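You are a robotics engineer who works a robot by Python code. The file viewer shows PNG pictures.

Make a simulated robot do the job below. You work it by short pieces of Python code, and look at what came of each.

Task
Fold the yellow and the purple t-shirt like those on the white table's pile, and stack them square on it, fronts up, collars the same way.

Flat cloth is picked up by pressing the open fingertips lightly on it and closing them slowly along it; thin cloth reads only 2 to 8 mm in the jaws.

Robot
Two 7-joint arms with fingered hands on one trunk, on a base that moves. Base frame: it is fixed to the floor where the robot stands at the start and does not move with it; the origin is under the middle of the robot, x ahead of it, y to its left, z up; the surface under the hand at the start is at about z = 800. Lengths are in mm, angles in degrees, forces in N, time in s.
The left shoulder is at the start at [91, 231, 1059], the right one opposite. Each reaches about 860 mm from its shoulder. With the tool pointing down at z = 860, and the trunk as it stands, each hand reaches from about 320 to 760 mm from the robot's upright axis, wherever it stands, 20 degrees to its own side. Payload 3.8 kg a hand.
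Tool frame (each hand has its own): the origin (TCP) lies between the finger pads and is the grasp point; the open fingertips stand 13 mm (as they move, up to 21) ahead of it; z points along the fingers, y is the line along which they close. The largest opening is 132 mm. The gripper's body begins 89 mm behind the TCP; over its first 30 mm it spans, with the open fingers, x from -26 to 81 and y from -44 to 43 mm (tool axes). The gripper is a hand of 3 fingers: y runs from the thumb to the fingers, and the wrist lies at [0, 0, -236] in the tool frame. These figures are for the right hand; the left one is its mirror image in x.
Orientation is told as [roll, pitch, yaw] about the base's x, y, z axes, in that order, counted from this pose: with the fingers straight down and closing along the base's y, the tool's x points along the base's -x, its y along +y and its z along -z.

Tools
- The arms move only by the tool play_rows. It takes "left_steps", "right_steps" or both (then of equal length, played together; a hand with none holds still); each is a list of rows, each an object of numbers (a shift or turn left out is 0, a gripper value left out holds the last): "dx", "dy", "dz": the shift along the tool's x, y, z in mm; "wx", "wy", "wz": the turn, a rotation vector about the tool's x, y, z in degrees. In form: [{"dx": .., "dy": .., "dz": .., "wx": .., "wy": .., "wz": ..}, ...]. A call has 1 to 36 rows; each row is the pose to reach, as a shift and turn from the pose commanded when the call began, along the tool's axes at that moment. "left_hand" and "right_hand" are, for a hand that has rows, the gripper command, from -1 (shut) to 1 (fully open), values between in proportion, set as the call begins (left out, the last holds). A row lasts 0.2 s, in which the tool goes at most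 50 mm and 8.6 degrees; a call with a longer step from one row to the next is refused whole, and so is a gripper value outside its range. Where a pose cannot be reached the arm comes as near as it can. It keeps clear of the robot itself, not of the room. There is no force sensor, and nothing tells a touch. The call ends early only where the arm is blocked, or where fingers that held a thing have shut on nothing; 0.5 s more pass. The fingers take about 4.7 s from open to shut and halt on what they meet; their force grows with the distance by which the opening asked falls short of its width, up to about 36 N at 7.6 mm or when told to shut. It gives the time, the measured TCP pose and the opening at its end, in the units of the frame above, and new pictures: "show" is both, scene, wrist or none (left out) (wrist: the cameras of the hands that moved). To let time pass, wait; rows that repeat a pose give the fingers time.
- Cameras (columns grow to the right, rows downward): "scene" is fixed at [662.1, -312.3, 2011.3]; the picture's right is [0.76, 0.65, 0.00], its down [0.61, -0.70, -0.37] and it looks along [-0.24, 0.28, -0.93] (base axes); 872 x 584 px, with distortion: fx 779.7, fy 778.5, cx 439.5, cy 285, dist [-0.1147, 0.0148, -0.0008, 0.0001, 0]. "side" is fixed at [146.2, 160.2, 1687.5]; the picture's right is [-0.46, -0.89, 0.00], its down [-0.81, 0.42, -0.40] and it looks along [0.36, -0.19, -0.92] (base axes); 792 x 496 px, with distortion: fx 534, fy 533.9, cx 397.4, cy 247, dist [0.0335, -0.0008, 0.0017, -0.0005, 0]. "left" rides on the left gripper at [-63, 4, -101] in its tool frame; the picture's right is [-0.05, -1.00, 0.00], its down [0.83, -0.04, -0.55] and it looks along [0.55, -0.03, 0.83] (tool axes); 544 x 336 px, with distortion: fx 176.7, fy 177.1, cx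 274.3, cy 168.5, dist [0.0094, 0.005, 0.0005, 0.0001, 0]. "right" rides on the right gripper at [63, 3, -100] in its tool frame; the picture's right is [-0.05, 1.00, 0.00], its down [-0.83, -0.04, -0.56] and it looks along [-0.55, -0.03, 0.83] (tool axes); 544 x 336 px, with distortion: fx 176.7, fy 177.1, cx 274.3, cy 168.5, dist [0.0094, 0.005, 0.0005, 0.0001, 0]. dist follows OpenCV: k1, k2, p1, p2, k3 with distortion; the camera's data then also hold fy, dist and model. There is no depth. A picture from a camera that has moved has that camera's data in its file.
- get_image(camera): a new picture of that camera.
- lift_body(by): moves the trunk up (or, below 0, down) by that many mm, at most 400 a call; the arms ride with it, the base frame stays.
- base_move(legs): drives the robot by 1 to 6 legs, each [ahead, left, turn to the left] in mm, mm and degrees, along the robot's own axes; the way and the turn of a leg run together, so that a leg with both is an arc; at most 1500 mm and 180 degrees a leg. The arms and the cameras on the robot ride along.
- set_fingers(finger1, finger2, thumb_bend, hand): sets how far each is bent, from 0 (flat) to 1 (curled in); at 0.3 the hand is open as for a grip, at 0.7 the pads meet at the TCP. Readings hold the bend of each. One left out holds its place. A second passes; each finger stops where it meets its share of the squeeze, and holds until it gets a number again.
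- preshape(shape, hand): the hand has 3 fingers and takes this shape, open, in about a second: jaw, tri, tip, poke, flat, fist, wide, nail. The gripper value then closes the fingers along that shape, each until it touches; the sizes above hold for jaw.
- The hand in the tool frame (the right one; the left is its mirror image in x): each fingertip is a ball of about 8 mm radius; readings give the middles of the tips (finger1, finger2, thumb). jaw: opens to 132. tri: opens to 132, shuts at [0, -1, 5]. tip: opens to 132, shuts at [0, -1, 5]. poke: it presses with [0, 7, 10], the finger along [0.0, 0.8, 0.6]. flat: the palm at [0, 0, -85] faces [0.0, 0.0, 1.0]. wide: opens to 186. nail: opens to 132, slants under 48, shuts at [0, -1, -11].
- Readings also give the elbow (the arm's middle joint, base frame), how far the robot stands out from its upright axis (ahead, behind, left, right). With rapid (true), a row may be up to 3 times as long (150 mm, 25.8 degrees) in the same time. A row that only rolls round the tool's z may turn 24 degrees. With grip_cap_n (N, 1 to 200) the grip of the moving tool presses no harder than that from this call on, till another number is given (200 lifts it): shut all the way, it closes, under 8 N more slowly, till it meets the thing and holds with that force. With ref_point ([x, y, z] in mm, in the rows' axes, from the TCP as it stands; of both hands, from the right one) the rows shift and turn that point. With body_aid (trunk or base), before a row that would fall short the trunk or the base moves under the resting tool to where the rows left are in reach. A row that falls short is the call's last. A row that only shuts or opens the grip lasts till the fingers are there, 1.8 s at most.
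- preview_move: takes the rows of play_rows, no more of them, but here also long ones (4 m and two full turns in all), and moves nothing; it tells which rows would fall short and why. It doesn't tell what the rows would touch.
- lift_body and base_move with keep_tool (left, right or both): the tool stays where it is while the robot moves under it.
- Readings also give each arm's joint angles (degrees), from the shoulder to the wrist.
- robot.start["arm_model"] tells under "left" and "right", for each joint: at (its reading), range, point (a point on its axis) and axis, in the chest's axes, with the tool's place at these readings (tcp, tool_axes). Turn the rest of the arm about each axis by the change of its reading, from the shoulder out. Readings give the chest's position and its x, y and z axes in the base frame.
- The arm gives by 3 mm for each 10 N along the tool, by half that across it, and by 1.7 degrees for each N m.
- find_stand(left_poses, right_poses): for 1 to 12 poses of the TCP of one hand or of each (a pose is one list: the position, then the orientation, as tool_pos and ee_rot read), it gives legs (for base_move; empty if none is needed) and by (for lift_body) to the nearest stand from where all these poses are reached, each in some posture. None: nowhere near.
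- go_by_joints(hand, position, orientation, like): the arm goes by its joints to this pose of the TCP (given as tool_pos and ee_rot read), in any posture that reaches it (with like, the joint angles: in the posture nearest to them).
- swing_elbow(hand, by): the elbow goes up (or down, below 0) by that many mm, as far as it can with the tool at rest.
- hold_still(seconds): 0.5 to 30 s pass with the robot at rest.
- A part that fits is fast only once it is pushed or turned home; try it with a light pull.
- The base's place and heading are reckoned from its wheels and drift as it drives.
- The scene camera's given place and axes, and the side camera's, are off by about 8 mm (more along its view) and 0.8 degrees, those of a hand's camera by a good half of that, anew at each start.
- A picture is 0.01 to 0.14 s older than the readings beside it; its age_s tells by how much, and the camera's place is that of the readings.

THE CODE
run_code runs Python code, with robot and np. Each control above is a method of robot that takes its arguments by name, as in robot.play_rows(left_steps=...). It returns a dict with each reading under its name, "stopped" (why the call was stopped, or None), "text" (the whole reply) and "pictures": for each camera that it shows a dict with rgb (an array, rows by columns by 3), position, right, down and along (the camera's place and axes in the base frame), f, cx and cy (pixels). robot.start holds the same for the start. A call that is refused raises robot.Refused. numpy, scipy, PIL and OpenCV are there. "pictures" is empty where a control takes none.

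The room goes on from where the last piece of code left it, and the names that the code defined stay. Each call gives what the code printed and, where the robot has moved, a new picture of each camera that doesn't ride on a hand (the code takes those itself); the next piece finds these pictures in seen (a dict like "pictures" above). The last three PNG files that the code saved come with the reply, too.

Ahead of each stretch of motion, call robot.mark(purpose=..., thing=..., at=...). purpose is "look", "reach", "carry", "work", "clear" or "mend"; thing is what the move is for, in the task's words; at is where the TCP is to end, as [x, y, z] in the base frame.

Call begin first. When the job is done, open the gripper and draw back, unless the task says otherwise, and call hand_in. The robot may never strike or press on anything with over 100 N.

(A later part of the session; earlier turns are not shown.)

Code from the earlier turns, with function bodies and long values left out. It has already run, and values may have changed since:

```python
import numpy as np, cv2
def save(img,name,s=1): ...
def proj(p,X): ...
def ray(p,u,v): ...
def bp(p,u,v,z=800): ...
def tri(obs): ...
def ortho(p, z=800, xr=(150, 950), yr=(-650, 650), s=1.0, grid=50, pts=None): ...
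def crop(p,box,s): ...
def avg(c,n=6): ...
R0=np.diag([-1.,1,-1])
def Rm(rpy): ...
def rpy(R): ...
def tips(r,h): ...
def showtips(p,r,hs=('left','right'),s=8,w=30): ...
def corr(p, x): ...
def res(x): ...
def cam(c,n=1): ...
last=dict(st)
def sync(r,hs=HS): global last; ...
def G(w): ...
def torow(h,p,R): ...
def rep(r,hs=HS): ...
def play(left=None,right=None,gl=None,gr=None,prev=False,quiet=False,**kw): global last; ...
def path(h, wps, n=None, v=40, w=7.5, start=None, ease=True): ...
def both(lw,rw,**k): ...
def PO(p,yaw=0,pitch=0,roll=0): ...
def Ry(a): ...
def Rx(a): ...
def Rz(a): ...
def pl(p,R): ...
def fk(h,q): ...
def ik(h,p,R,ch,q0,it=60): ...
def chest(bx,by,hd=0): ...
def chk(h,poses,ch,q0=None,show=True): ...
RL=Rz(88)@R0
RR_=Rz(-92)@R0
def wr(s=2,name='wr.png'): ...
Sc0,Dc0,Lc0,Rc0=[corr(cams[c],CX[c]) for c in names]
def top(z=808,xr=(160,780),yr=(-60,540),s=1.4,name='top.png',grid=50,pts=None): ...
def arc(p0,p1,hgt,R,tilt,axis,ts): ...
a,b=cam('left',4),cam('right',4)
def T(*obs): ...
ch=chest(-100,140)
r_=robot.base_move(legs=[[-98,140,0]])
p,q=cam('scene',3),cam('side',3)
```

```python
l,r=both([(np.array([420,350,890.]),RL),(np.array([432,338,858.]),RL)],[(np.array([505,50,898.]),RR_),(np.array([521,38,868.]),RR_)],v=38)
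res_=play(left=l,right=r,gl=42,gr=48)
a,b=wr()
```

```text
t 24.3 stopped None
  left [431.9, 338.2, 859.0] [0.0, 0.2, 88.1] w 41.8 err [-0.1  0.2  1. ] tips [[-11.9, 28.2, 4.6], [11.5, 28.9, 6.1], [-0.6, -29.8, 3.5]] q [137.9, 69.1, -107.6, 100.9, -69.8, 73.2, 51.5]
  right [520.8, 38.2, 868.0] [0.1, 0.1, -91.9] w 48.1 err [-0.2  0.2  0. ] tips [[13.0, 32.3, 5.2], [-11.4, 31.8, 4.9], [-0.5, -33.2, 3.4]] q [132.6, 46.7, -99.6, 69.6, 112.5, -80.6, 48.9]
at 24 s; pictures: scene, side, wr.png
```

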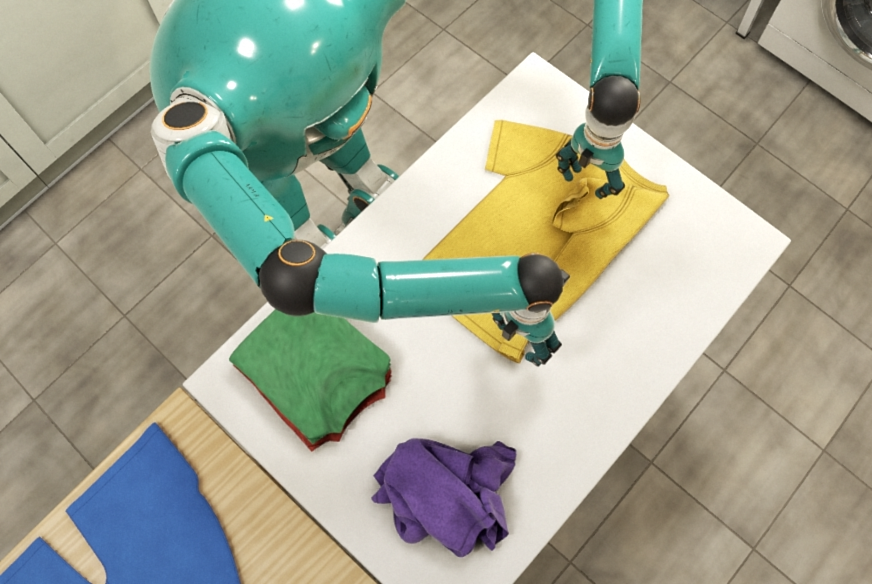

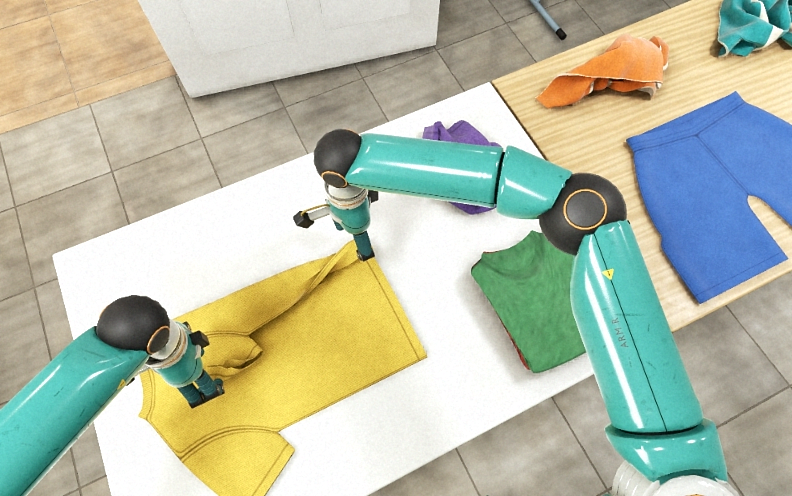

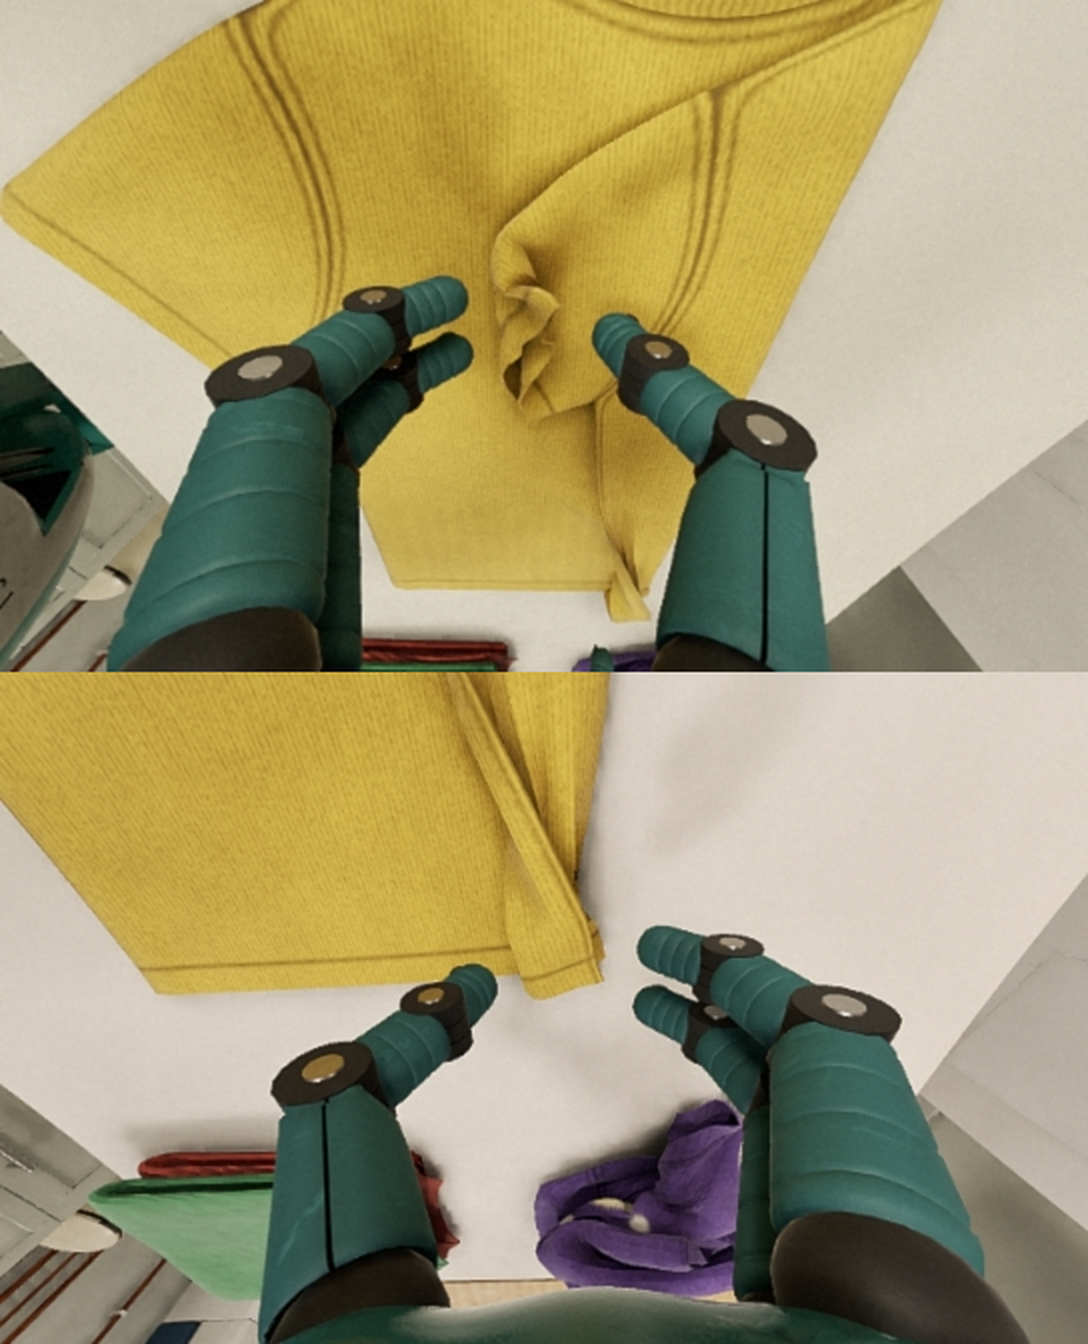

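```python
l,r=both([(np.array([432,338,828.]),RL)],[(np.array([521,41,835.]),RR_)],v=14)
play(left=l,right=r,quiet=True)
n=10
l=[(np.array([432-7*min(1,(i+1)/7),338,828+4*np.clip((i-3)/4,0,1)]),RL) for i in range(n)]
r=[(np.array([521-14*min(1,(i+1)/7),41,835+17*np.clip((i-2)/5,0,1)]),RR_) for i in range(n)]
res_=play(left=l,right=r,gl=0,gr=0)
a,b=wr()
```

```text
t 27.8 stopped None
  left [425.2, 338.5, 833.2] [-0.1, 0.2, 88.1] w 0.0 err [0.2 0.5 1.2] tips [[-12.4, 5.2, 4.5], [12.0, 1.9, 5.8], [0.7, -5.9, 3.8]] q [136.6, 68.9, -109.8, 103.1, -71.7, 69.5, 53.3]
  right [506.9, 41.1, 852.4] [0.1, 0.0, -91.9] w 0.0 err [-0.1  0.1  0.4] tips [[12.2, 5.2, 5.4], [-12.2, 4.4, 6.9], [0.0, -8.3, 4.8]] q [132.4, 47.9, -101.0, 74.6, 112.0, -77.7, 52.0]
at 28 s; pictures: scene, side, wr.png
```

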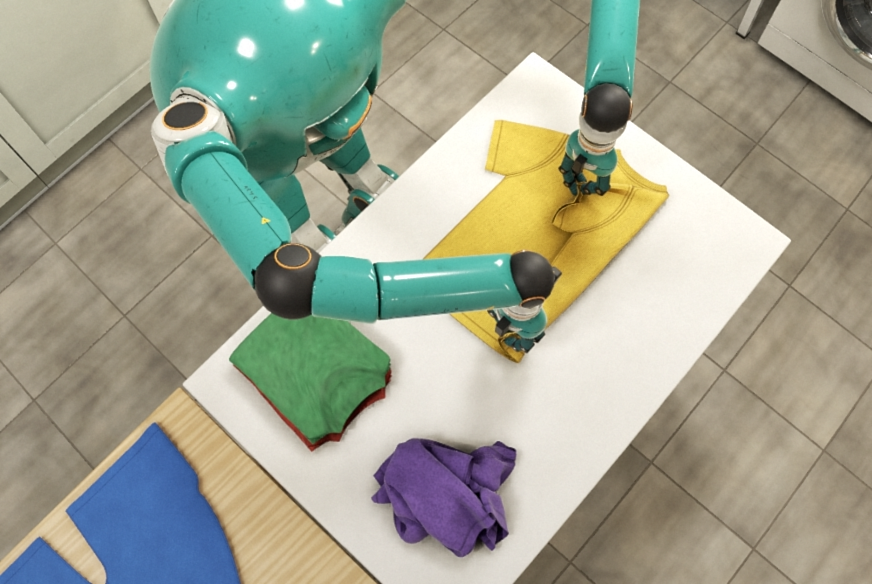

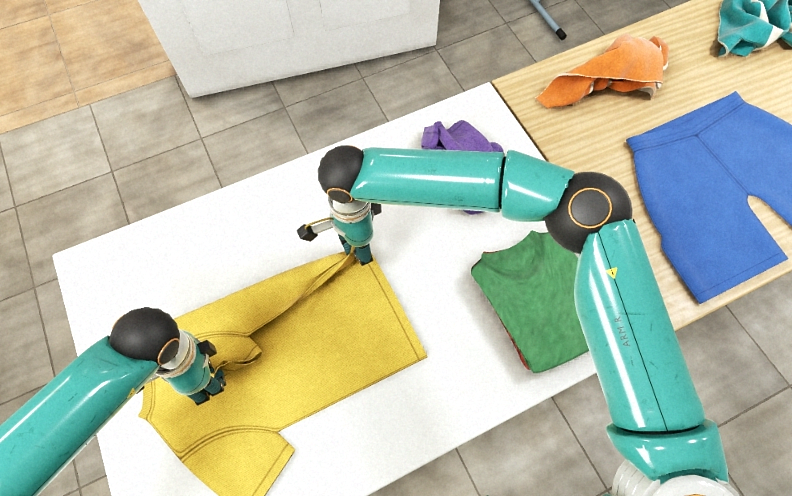

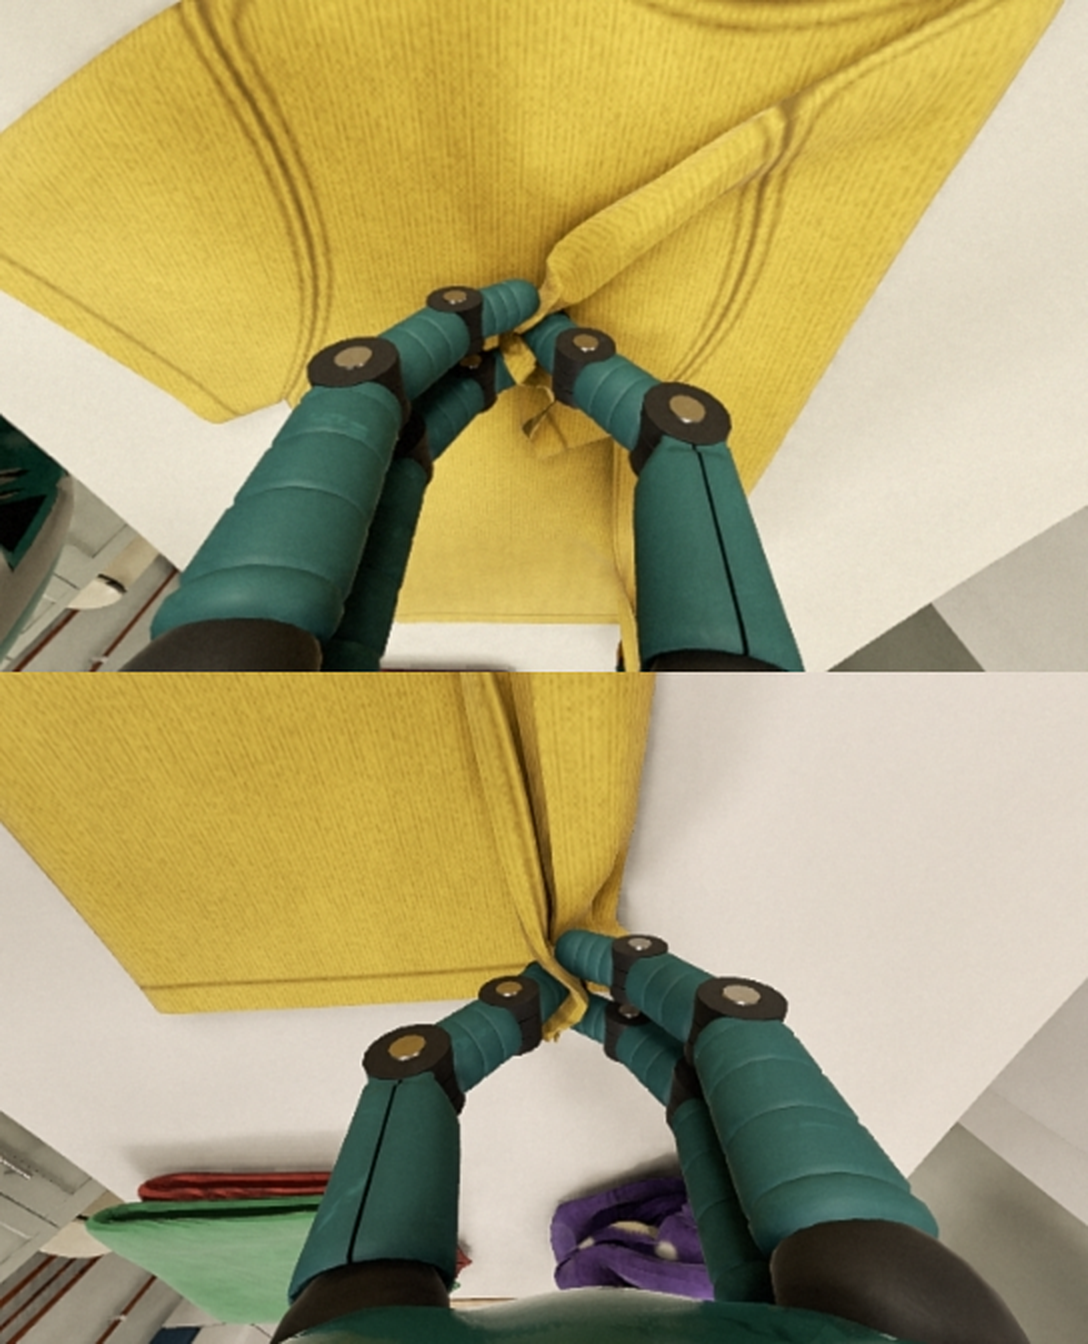

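```python
l,r=both([(np.array([500,336,900.]),RL),(np.array([580,333,950.]),RL)],[(np.array([538,40,866.]),RR_),(np.array([570,39,874.]),RR_)],v=25)
res_=play(left=l,right=r)
a,b=wr(); p,q=top()
```

```text
t 30.8 stopped None
  left [580.0, 333.2, 951.0] [0.0, 0.0, 87.9] w 0.0 err [-0.   0.2  1. ] tips [[-12.4, 5.2, 4.5], [12.0, 1.9, 5.8], [0.7, -5.9, 3.8]] q [136.0, 44.1, -101.9, 41.0, -62.9, 93.4, 21.4]
  right [569.6, 39.1, 874.0] [0.0, 0.1, -91.9] w 0.0 err [-0.4  0.1 -0. ] tips [[11.6, 3.3, 5.5], [-12.2, 2.6, 6.8], [-0.6, -6.1, 3.8]] q [130.3, 37.4, -98.0, 47.4, 113.1, -85.9, 37.2]
at 31 s; pictures: scene, side, wr.png, top.png
```

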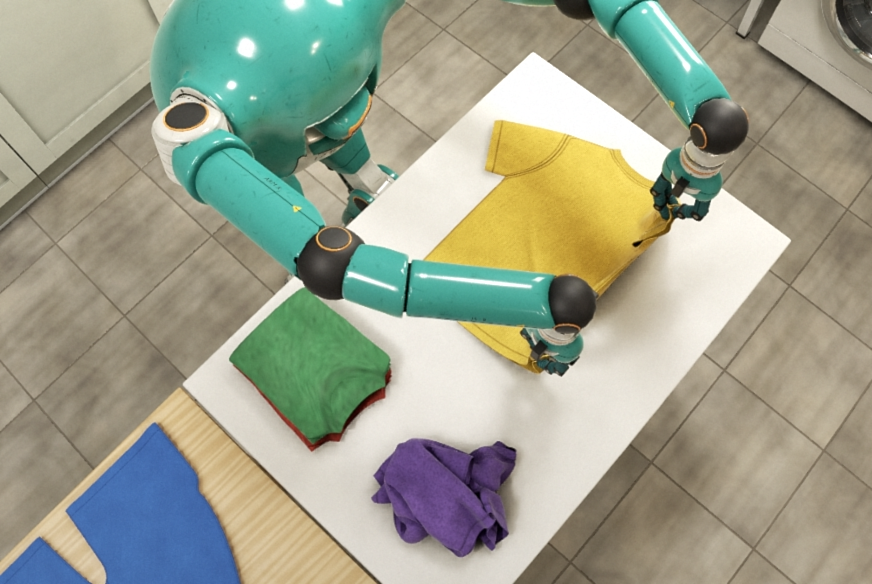

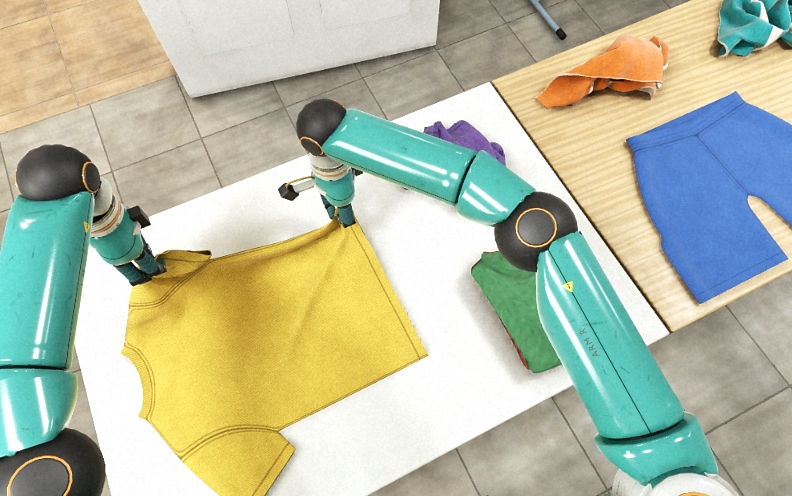

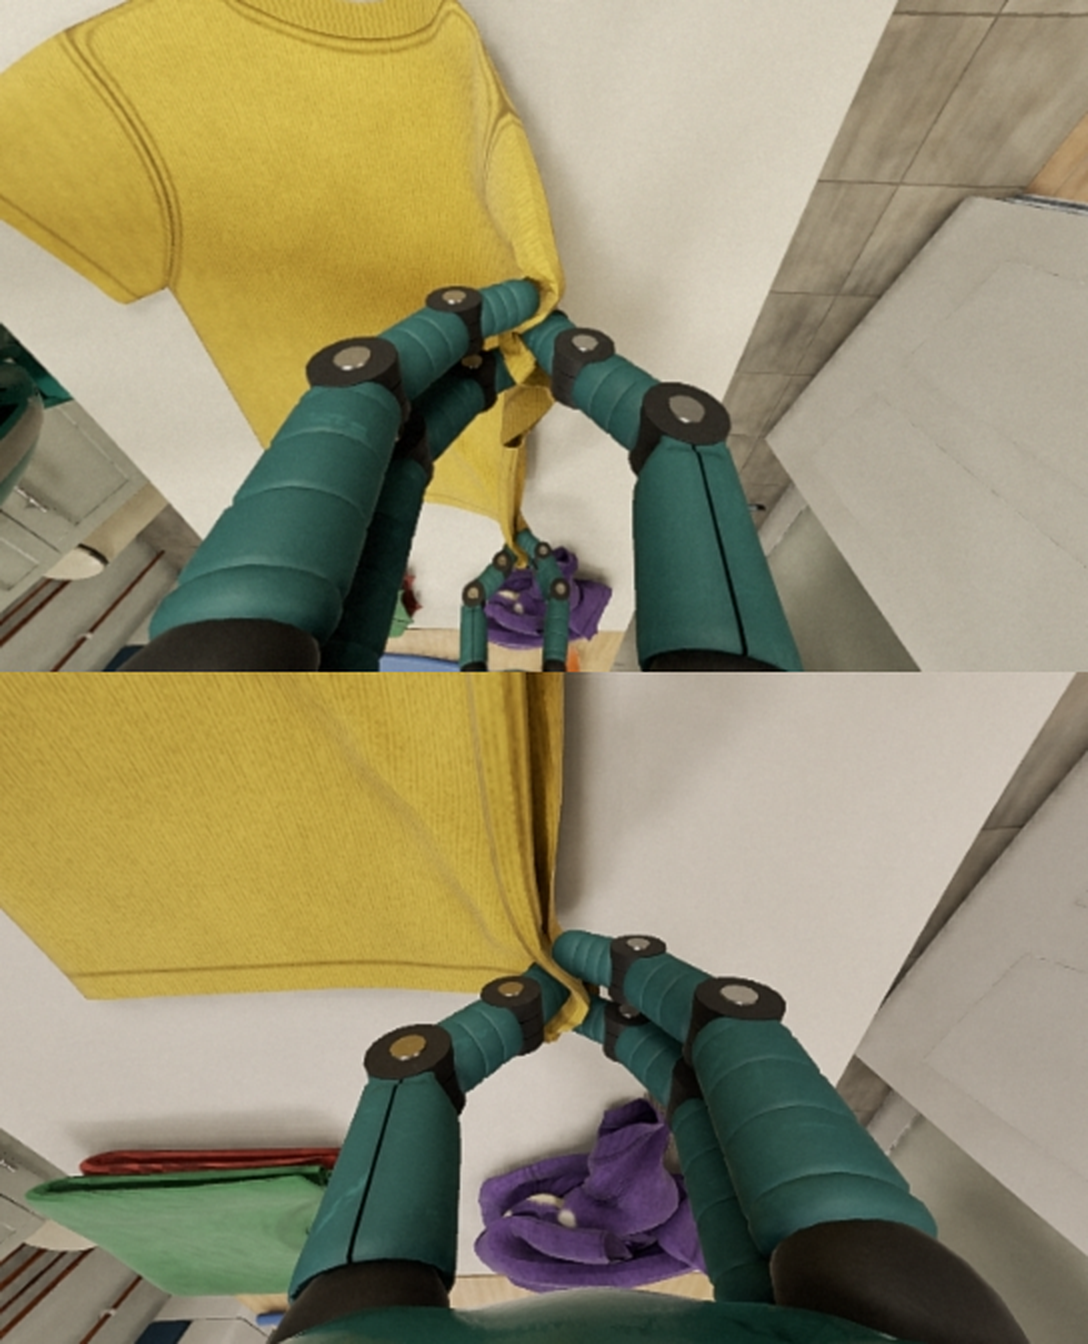

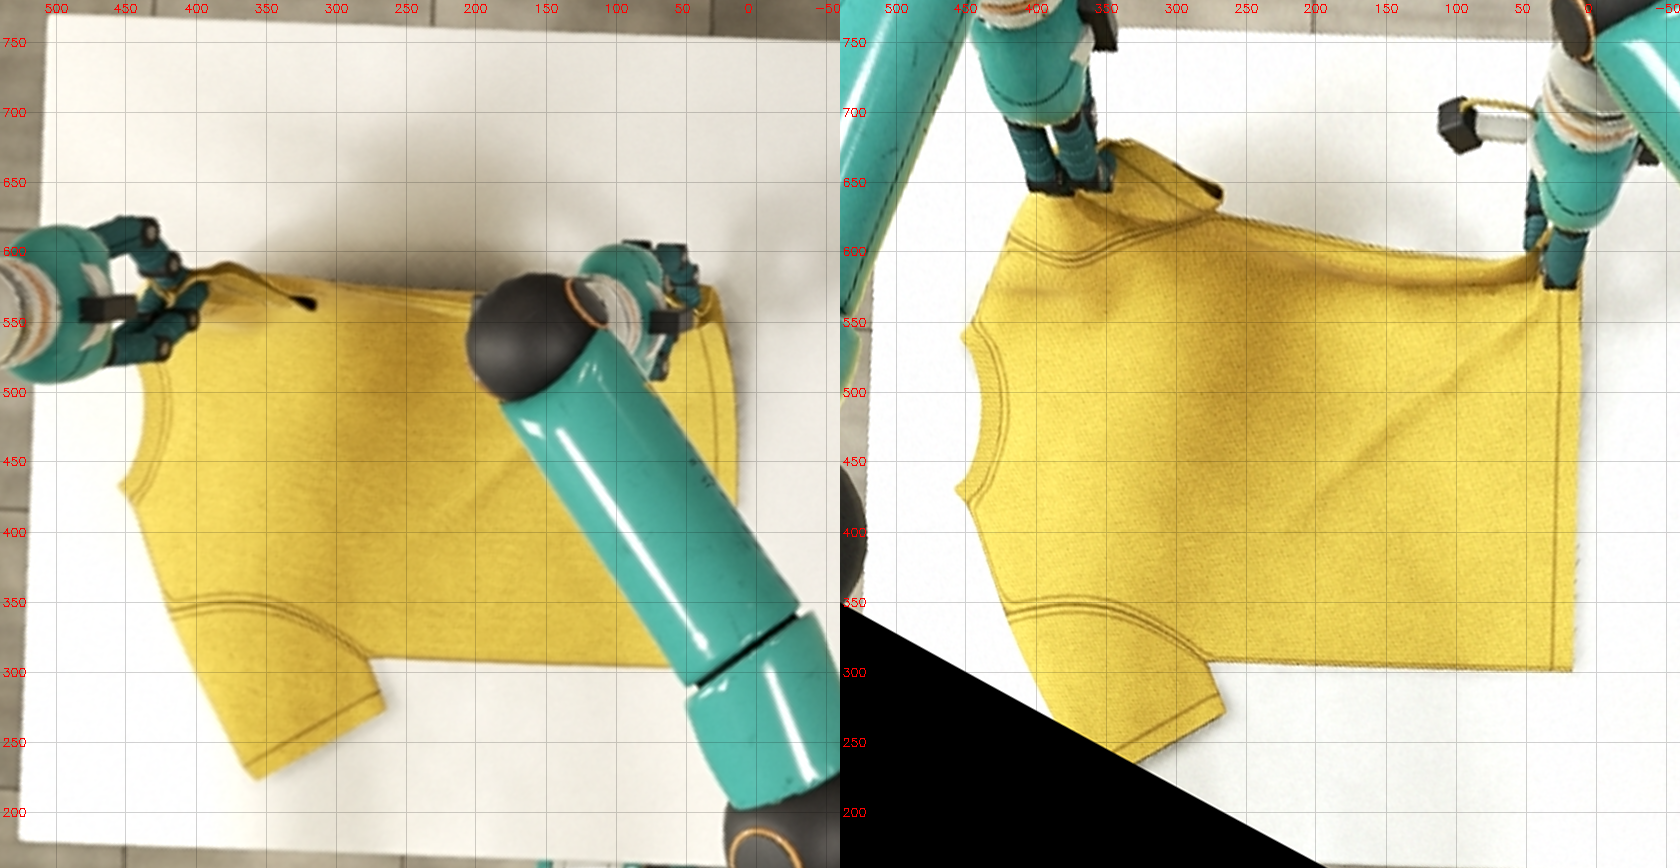

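```python
robot.mark(purpose='work',thing='yellow t-shirt, fold far side in',at=[435,336,827])
Lw=[(np.array([560,334,935.]),Ry(-8)@RL),(np.array([498,335,878.]),Ry(-28)@RL),(np.array([470,336,853.]),Ry(-38)@RL)]
Rw=[(np.array([555,39,860.]),Ry(-8)@RR_),(np.array([531,39,845.]),Ry(-28)@RR_),(np.array([520,39,837.]),Ry(-38)@RR_)]
l,r=both(Lw,Rw,v=20,w=5)
res_=play(left=l,right=r)
a,b=wr(); p,q=top()
```

```text
t 33.4 stopped None
  left [470.5, 336.7, 854.1] [-37.9, -1.2, 88.4] w 0.0 err [0.5 0.7 1.1] tips [[-12.4, 5.2, 4.5], [12.0, 1.9, 5.8], [-0.2, -4.8, 4.3]] q [141.0, 75.2, -116.9, 126.4, -123.8, 57.8, 92.3]
  right [520.2, 39.6, 837.2] [38.0, 1.0, -91.4] w 0.0 err [0.2 0.6 0.2] tips [[13.0, 3.5, 4.2], [-12.2, 2.6, 6.8], [-0.6, -6.1, 3.8]] q [138.5, 55.6, -114.0, 110.6, 60.2, -57.2, 100.4]
at 34 s; pictures: scene, side, wr.png, top.png
```

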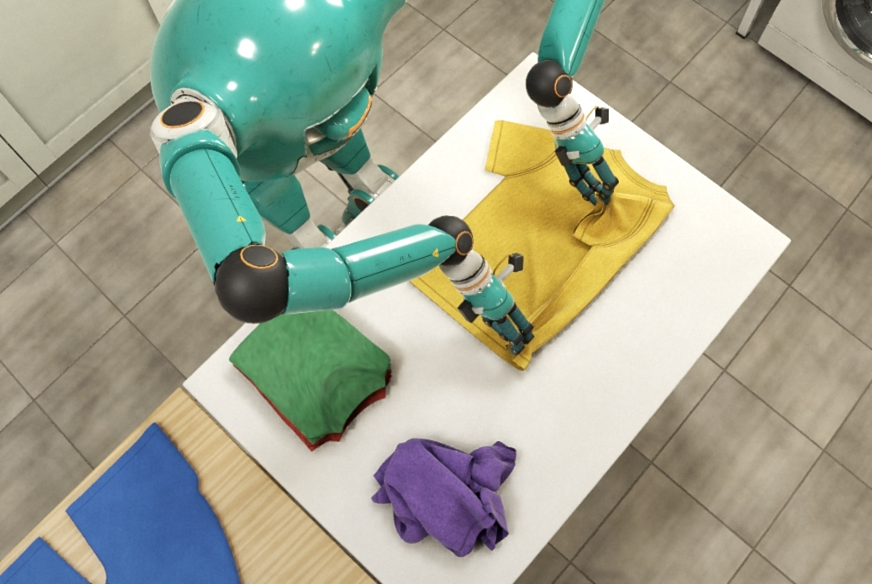

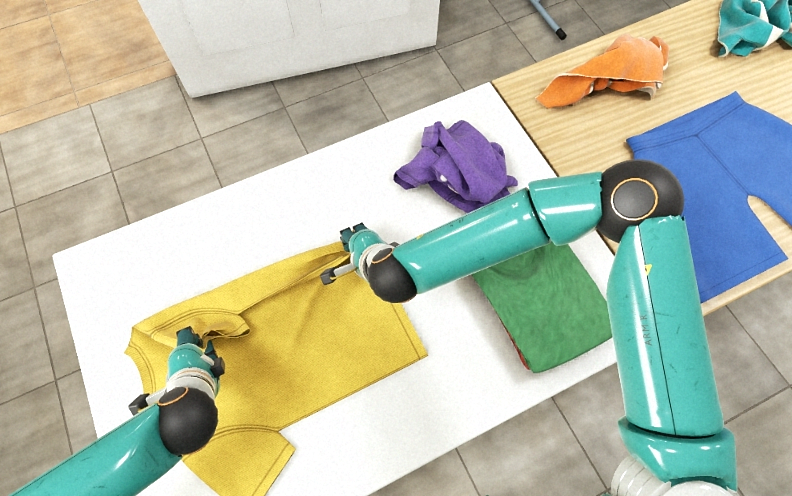

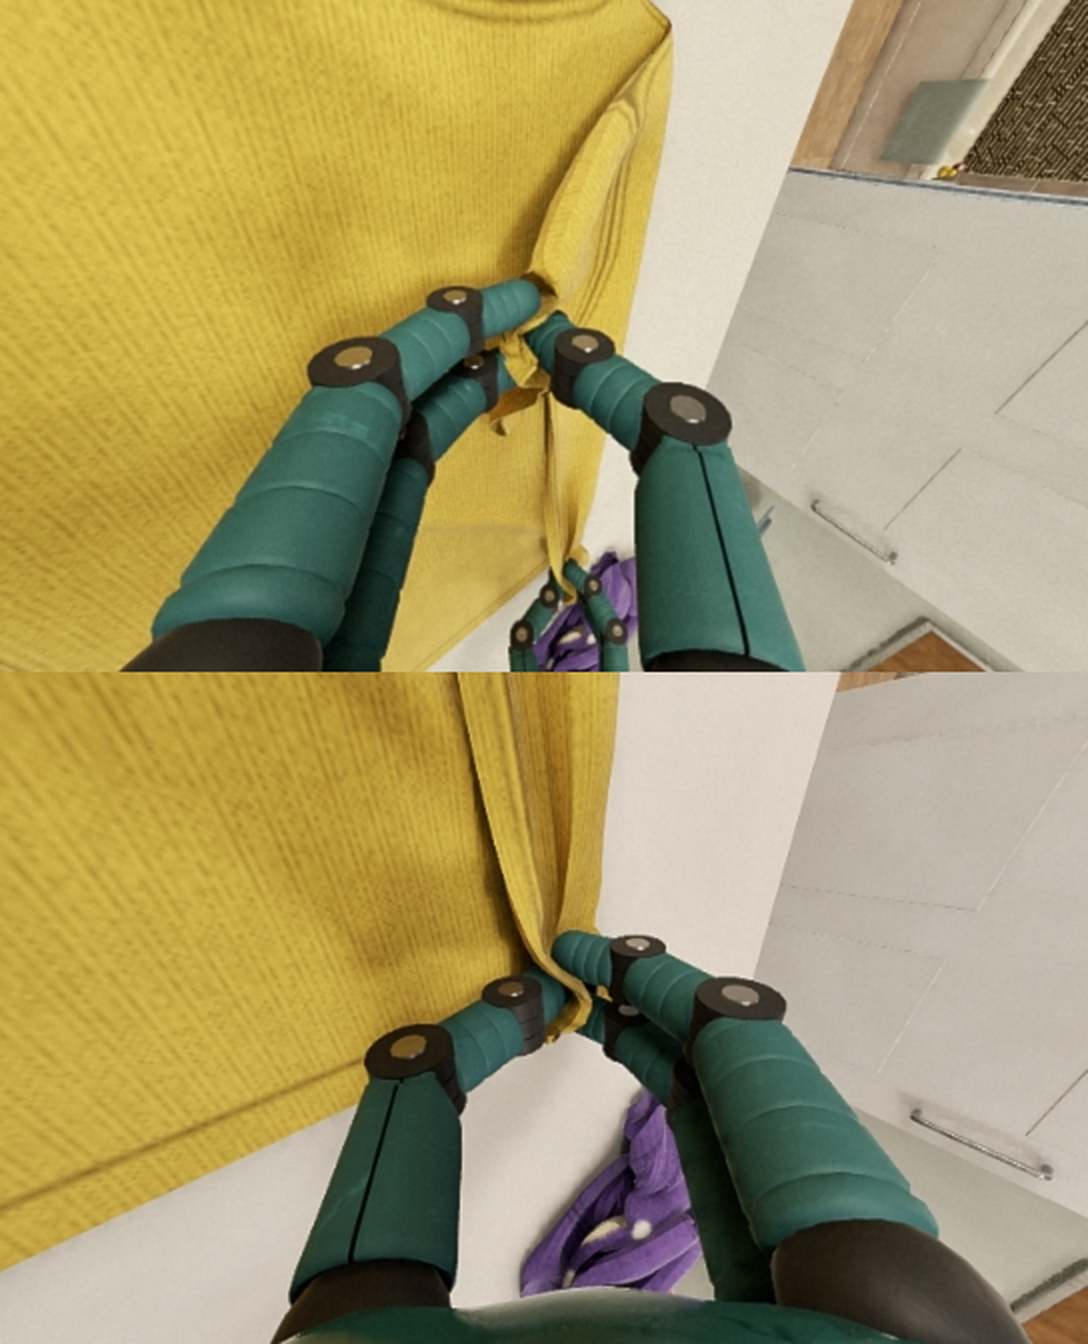

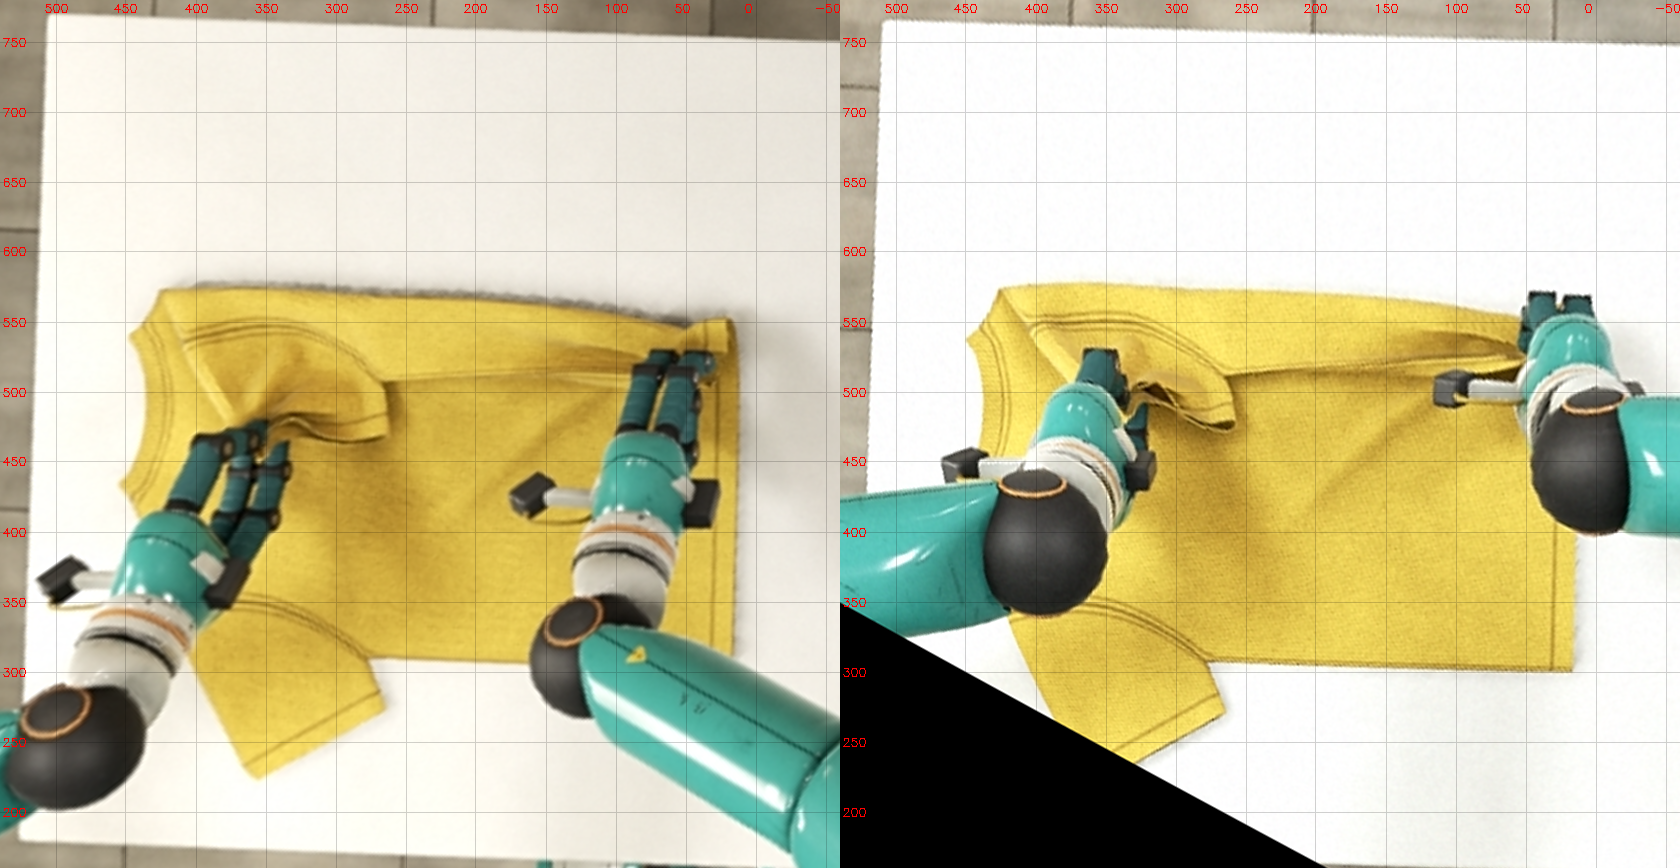

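```python
l,r=both([(np.array([434,336,829.]),Ry(-48)@RL)],[(np.array([511,39,828.]),Ry(-52)@RR_)],v=14,w=4)
play(left=l,right=r,prev=True)
res_=play(left=l,right=r)
p,q=top(name='t0.png')
robot.mark(purpose='clear',thing='yellow t-shirt, far flap',at=[380,338,870])
l=[(np.array([434-1.5*i,336,829.+1.5*i]),Ry(-48)@RL) for i in range(1,5)]
r=[(np.array([511-1.5*i,39,828.+1.5*i]),Ry(-52)@RR_) for i in range(1,5)]
res_=play(left=l,right=r,gl=24,gr=24)
l,r=both([(np.array([395,337,836.]),Ry(-25)@RL),(np.array([350,338,860.]),Ry(-8)@RL)],[(np.array([470,39,836.]),Ry(-30)@RR_),(np.array([420,40,860.]),Ry(-10)@RR_)],v=20,w=6)
res_=play(left=l,right=r)
a,b=wr(); p,q=top()
```

```text
every row is in reach
left fingertips at the last pose, as now bent (base frame): [[435.0, 349.0, 823.0], [437.0, 325.0, 824.0], [440.0, 336.0, 831.0]]
right fingertips at the last pose, as now bent (base frame): [[516.0, 51.0, 828.0], [517.0, 27.0, 826.0], [511.0, 39.0, 821.0]]
t 35.1 stopped None
  left [434.3, 336.4, 830.1] [-48.0, -1.4, 88.6] w 0.0 err [0.3 0.4 1.1] tips [[-12.4, 5.2, 4.5], [12.0, 1.9, 5.8], [-0.2, -4.8, 4.3]] q [131.7, 75.7, -116.8, 139.0, -149.6, 68.9, 110.4]
  right [510.5, 38.8, 828.3] [52.0, 1.7, -91.1] w 0.0 err [-0.5 -0.2  0.3] tips [[13.0, 3.5, 4.2], [-12.2, 2.6, 6.8], [-0.6, -6.1, 3.8]] q [133.1, 54.9, -115.2, 120.0, 34.3, -67.6, 119.5]
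t 36.4 stopped None
  left [428.5, 336.5, 835.8] [-48.0, -1.5, 88.6] w 24.9 err [0.5 0.5 0.8] tips [[-11.9, 19.8, 5.5], [11.4, 20.6, 4.7], [-0.3, -20.7, 3.7]] q [133.4, 76.1, -117.7, 140.3, -148.9, 69.4, 110.8]
  right [504.7, 38.7, 833.8] [52.0, 1.8, -91.1] w 25.5 err [-0.3 -0.3 -0.2] tips [[12.3, 19.8, 5.0], [-11.6, 20.9, 5.5], [0.2, -21.2, 4.5]] q [133.7, 55.5, -114.9, 121.4, 34.9, -68.3, 119.5]
t 38.7 stopped None
  left [349.8, 337.7, 861.4] [-8.1, -0.1, 88.1] w 24.4 err [-0.2 -0.3  1.4] tips [[-11.9, 19.8, 5.5], [12.5, 20.6, 4.8], [-0.3, -20.7, 3.7]] q [148.2, 78.9, -114.9, 127.6, -81.2, 66.1, 70.5]
  right [420.1, 40.3, 860.1] [10.2, 0.4, -91.8] w 25.2 err [0.1 0.3 0.1] tips [[12.3, 19.8, 5.0], [-11.6, 20.9, 5.5], [0.2, -21.2, 4.5]] q [142.8, 59.3, -108.0, 109.3, 100.8, -65.7, 76.5]
at 39 s; pictures: scene, side, t0.png, wr.png, top.png
```

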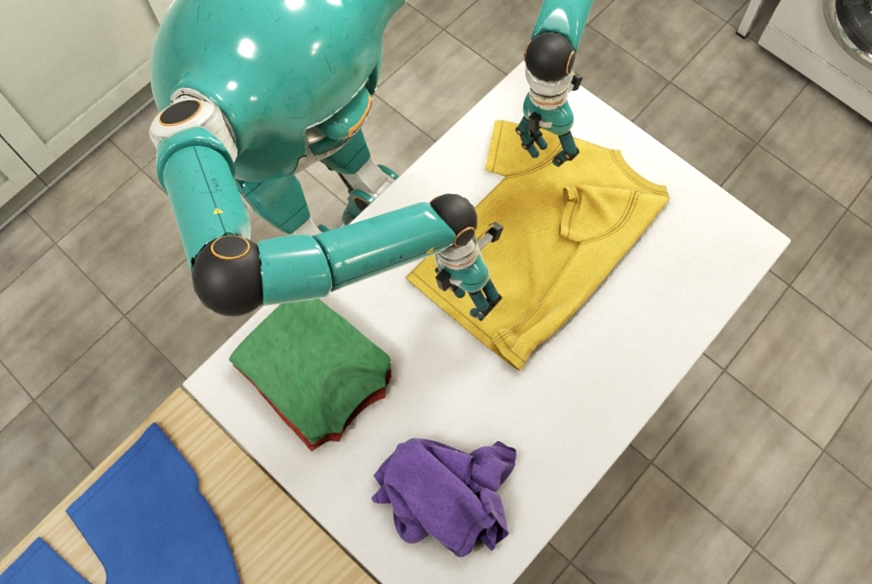

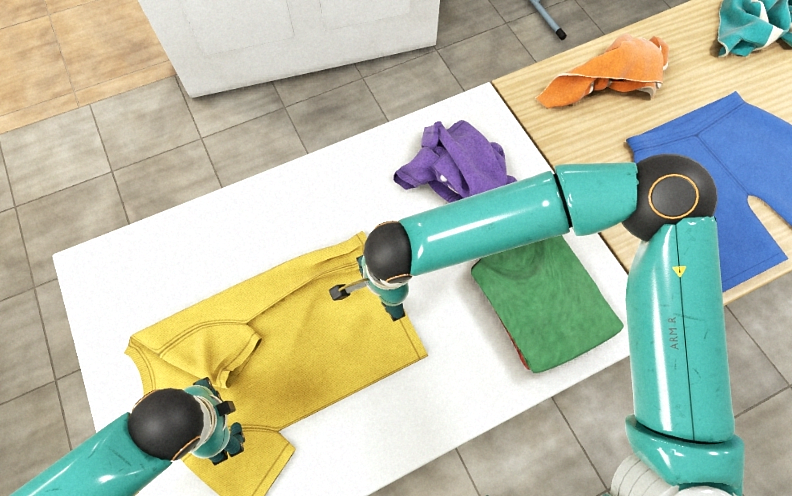

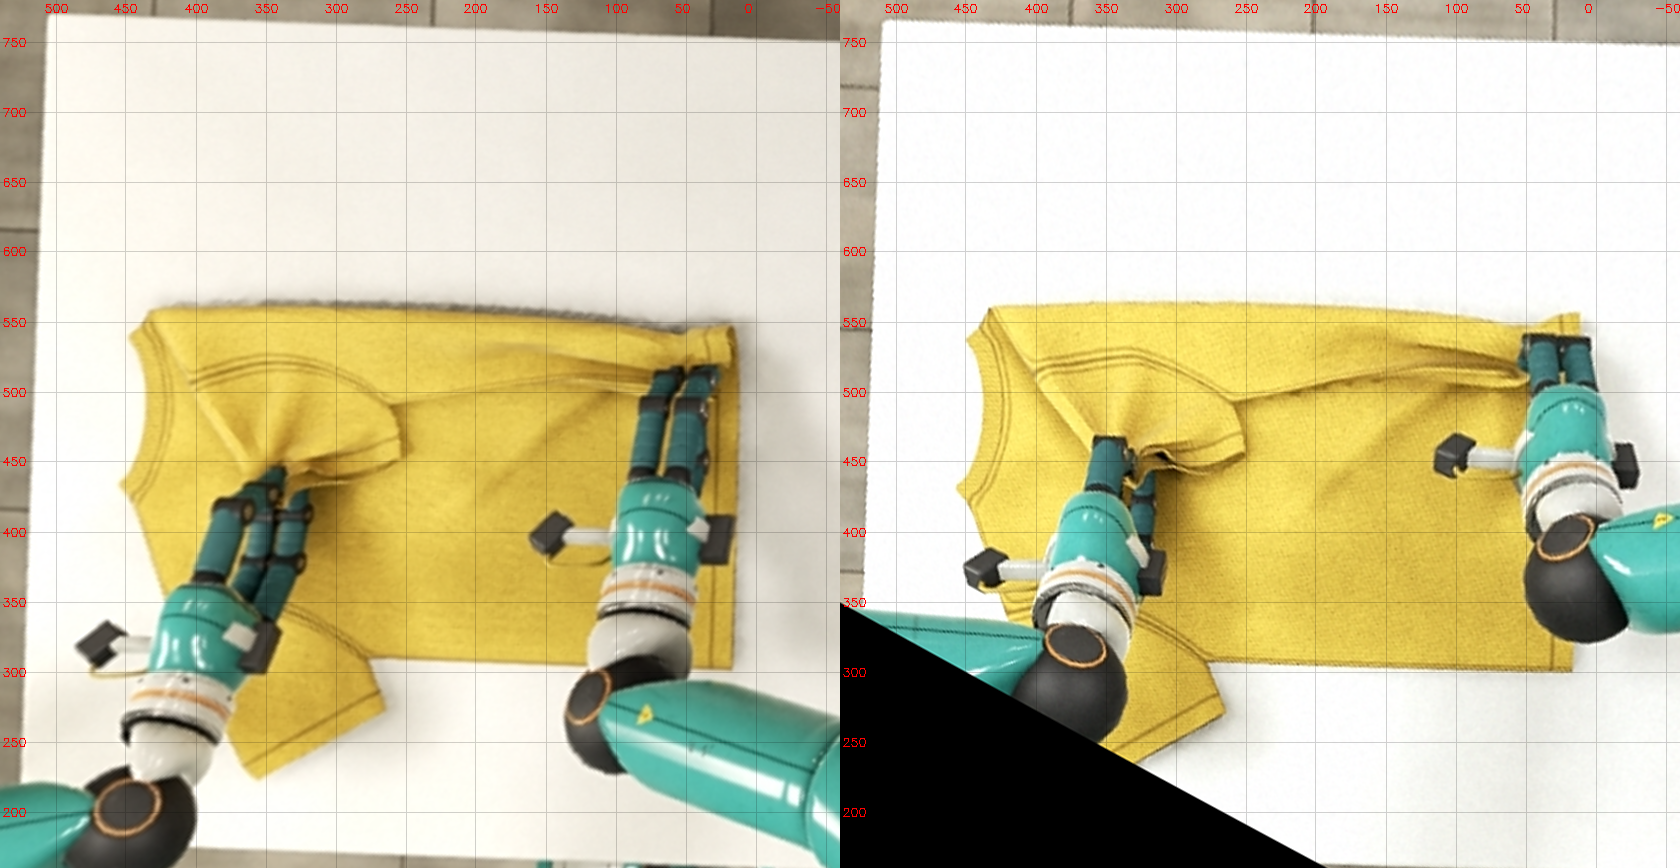

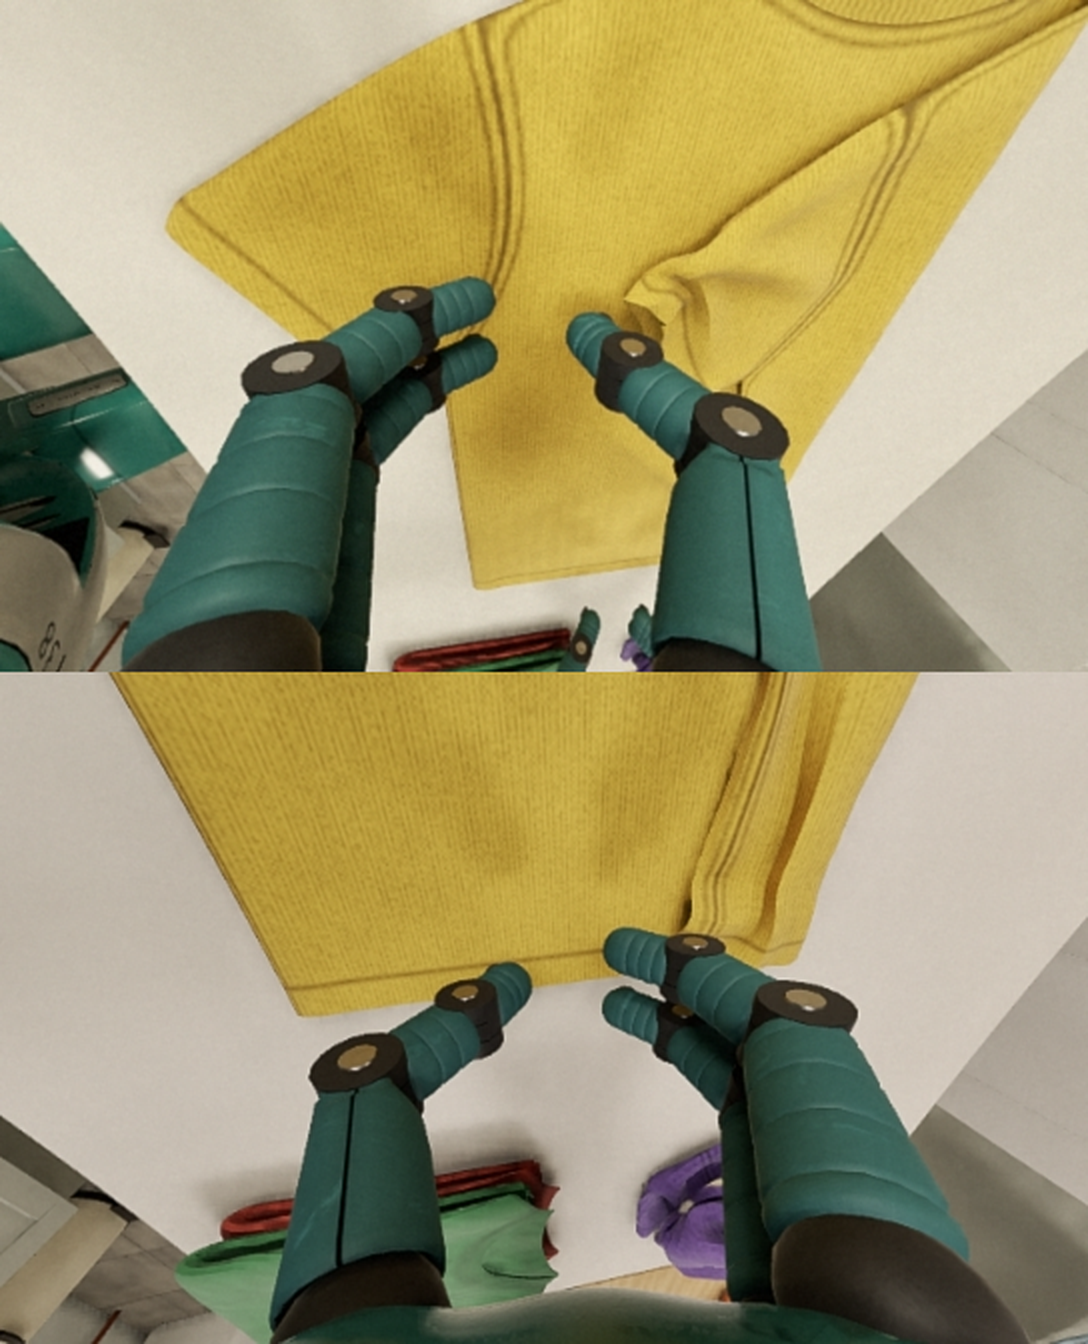

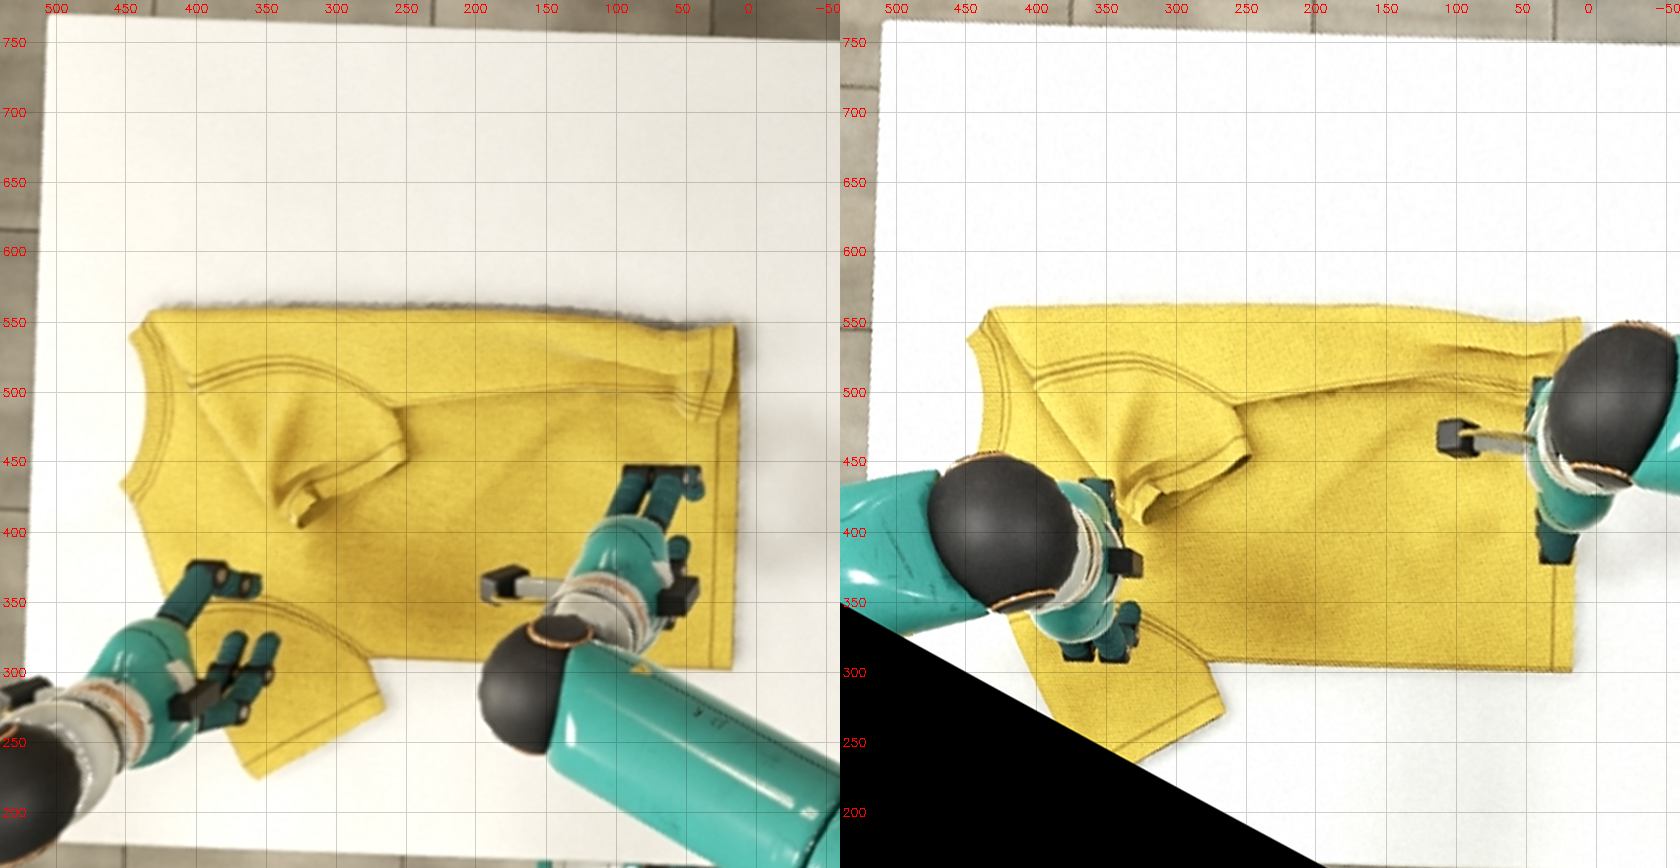

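```python
robot.mark(purpose='reach',thing='yellow t-shirt, near sleeve and hem corner',at=[250,338,817])
nrm=np.array([-.878,-.478,0]); edgeL=np.array([223,356,0])+np.array([.478,-.878,0])*32
pL=edgeL-nrm*16+np.array([0,0,815.5]); RL2=Rz(118)@R0
pR=np.array([302+16,40,815.5])
print(pL,pR)
l,r=both([(pL+[10,0,30],Rz(112)@R0),(pL+[0,0,14],RL2)],[(pR+[10,0,30],RR_),(pR+[0,0,14],RR_)],v=30,w=6)
play(left=l,right=r,prev=True)
res_=play(left=l,right=r,gl=29,gr=29)
a,b=wr()
save(np.hstack([ortho(a,z=809,xr=(180,360),yr=(240,420),s=4,grid=20,pts=tips(last,'left')),ortho(b,z=808,xr=(240,420),yr=(-40,140),s=4,grid=20,pts=tips(last,'right'))]),'a.png')
```

```text
[252.3 335.6 815.5] [318.   40.  815.5]
every row is in reach
left fingertips at the last pose, as now bent (base frame): [[229.0, 337.0, 825.0], [240.0, 316.0, 825.0], [271.0, 346.0, 826.0]]
right fingertips at the last pose, as now bent (base frame): [[338.0, 51.0, 824.0], [339.0, 27.0, 825.0], [297.0, 41.0, 825.0]]
t 40.6 stopped None
  left [252.7, 336.3, 830.5] [-0.2, 0.0, 118.0] w 28.7 err [0.4 0.7 1. ] tips [[-11.6, 21.8, 5.5], [12.3, 21.9, 5.2], [0.2, -23.4, 4.4]] q [148.3, 80.8, -118.0, 141.4, -80.8, 64.7, 109.9]
  right [317.5, 40.3, 829.4] [0.0, 0.1, -91.9] w 29.3 err [-0.5  0.3 -0.1] tips [[12.0, 21.8, 5.0], [-12.1, 21.8, 5.0], [0.0, -23.6, 4.0]] q [142.5, 61.0, -109.0, 123.0, 105.2, -64.2, 84.9]
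at 41 s; pictures: scene, side, wr.png, a.png
```

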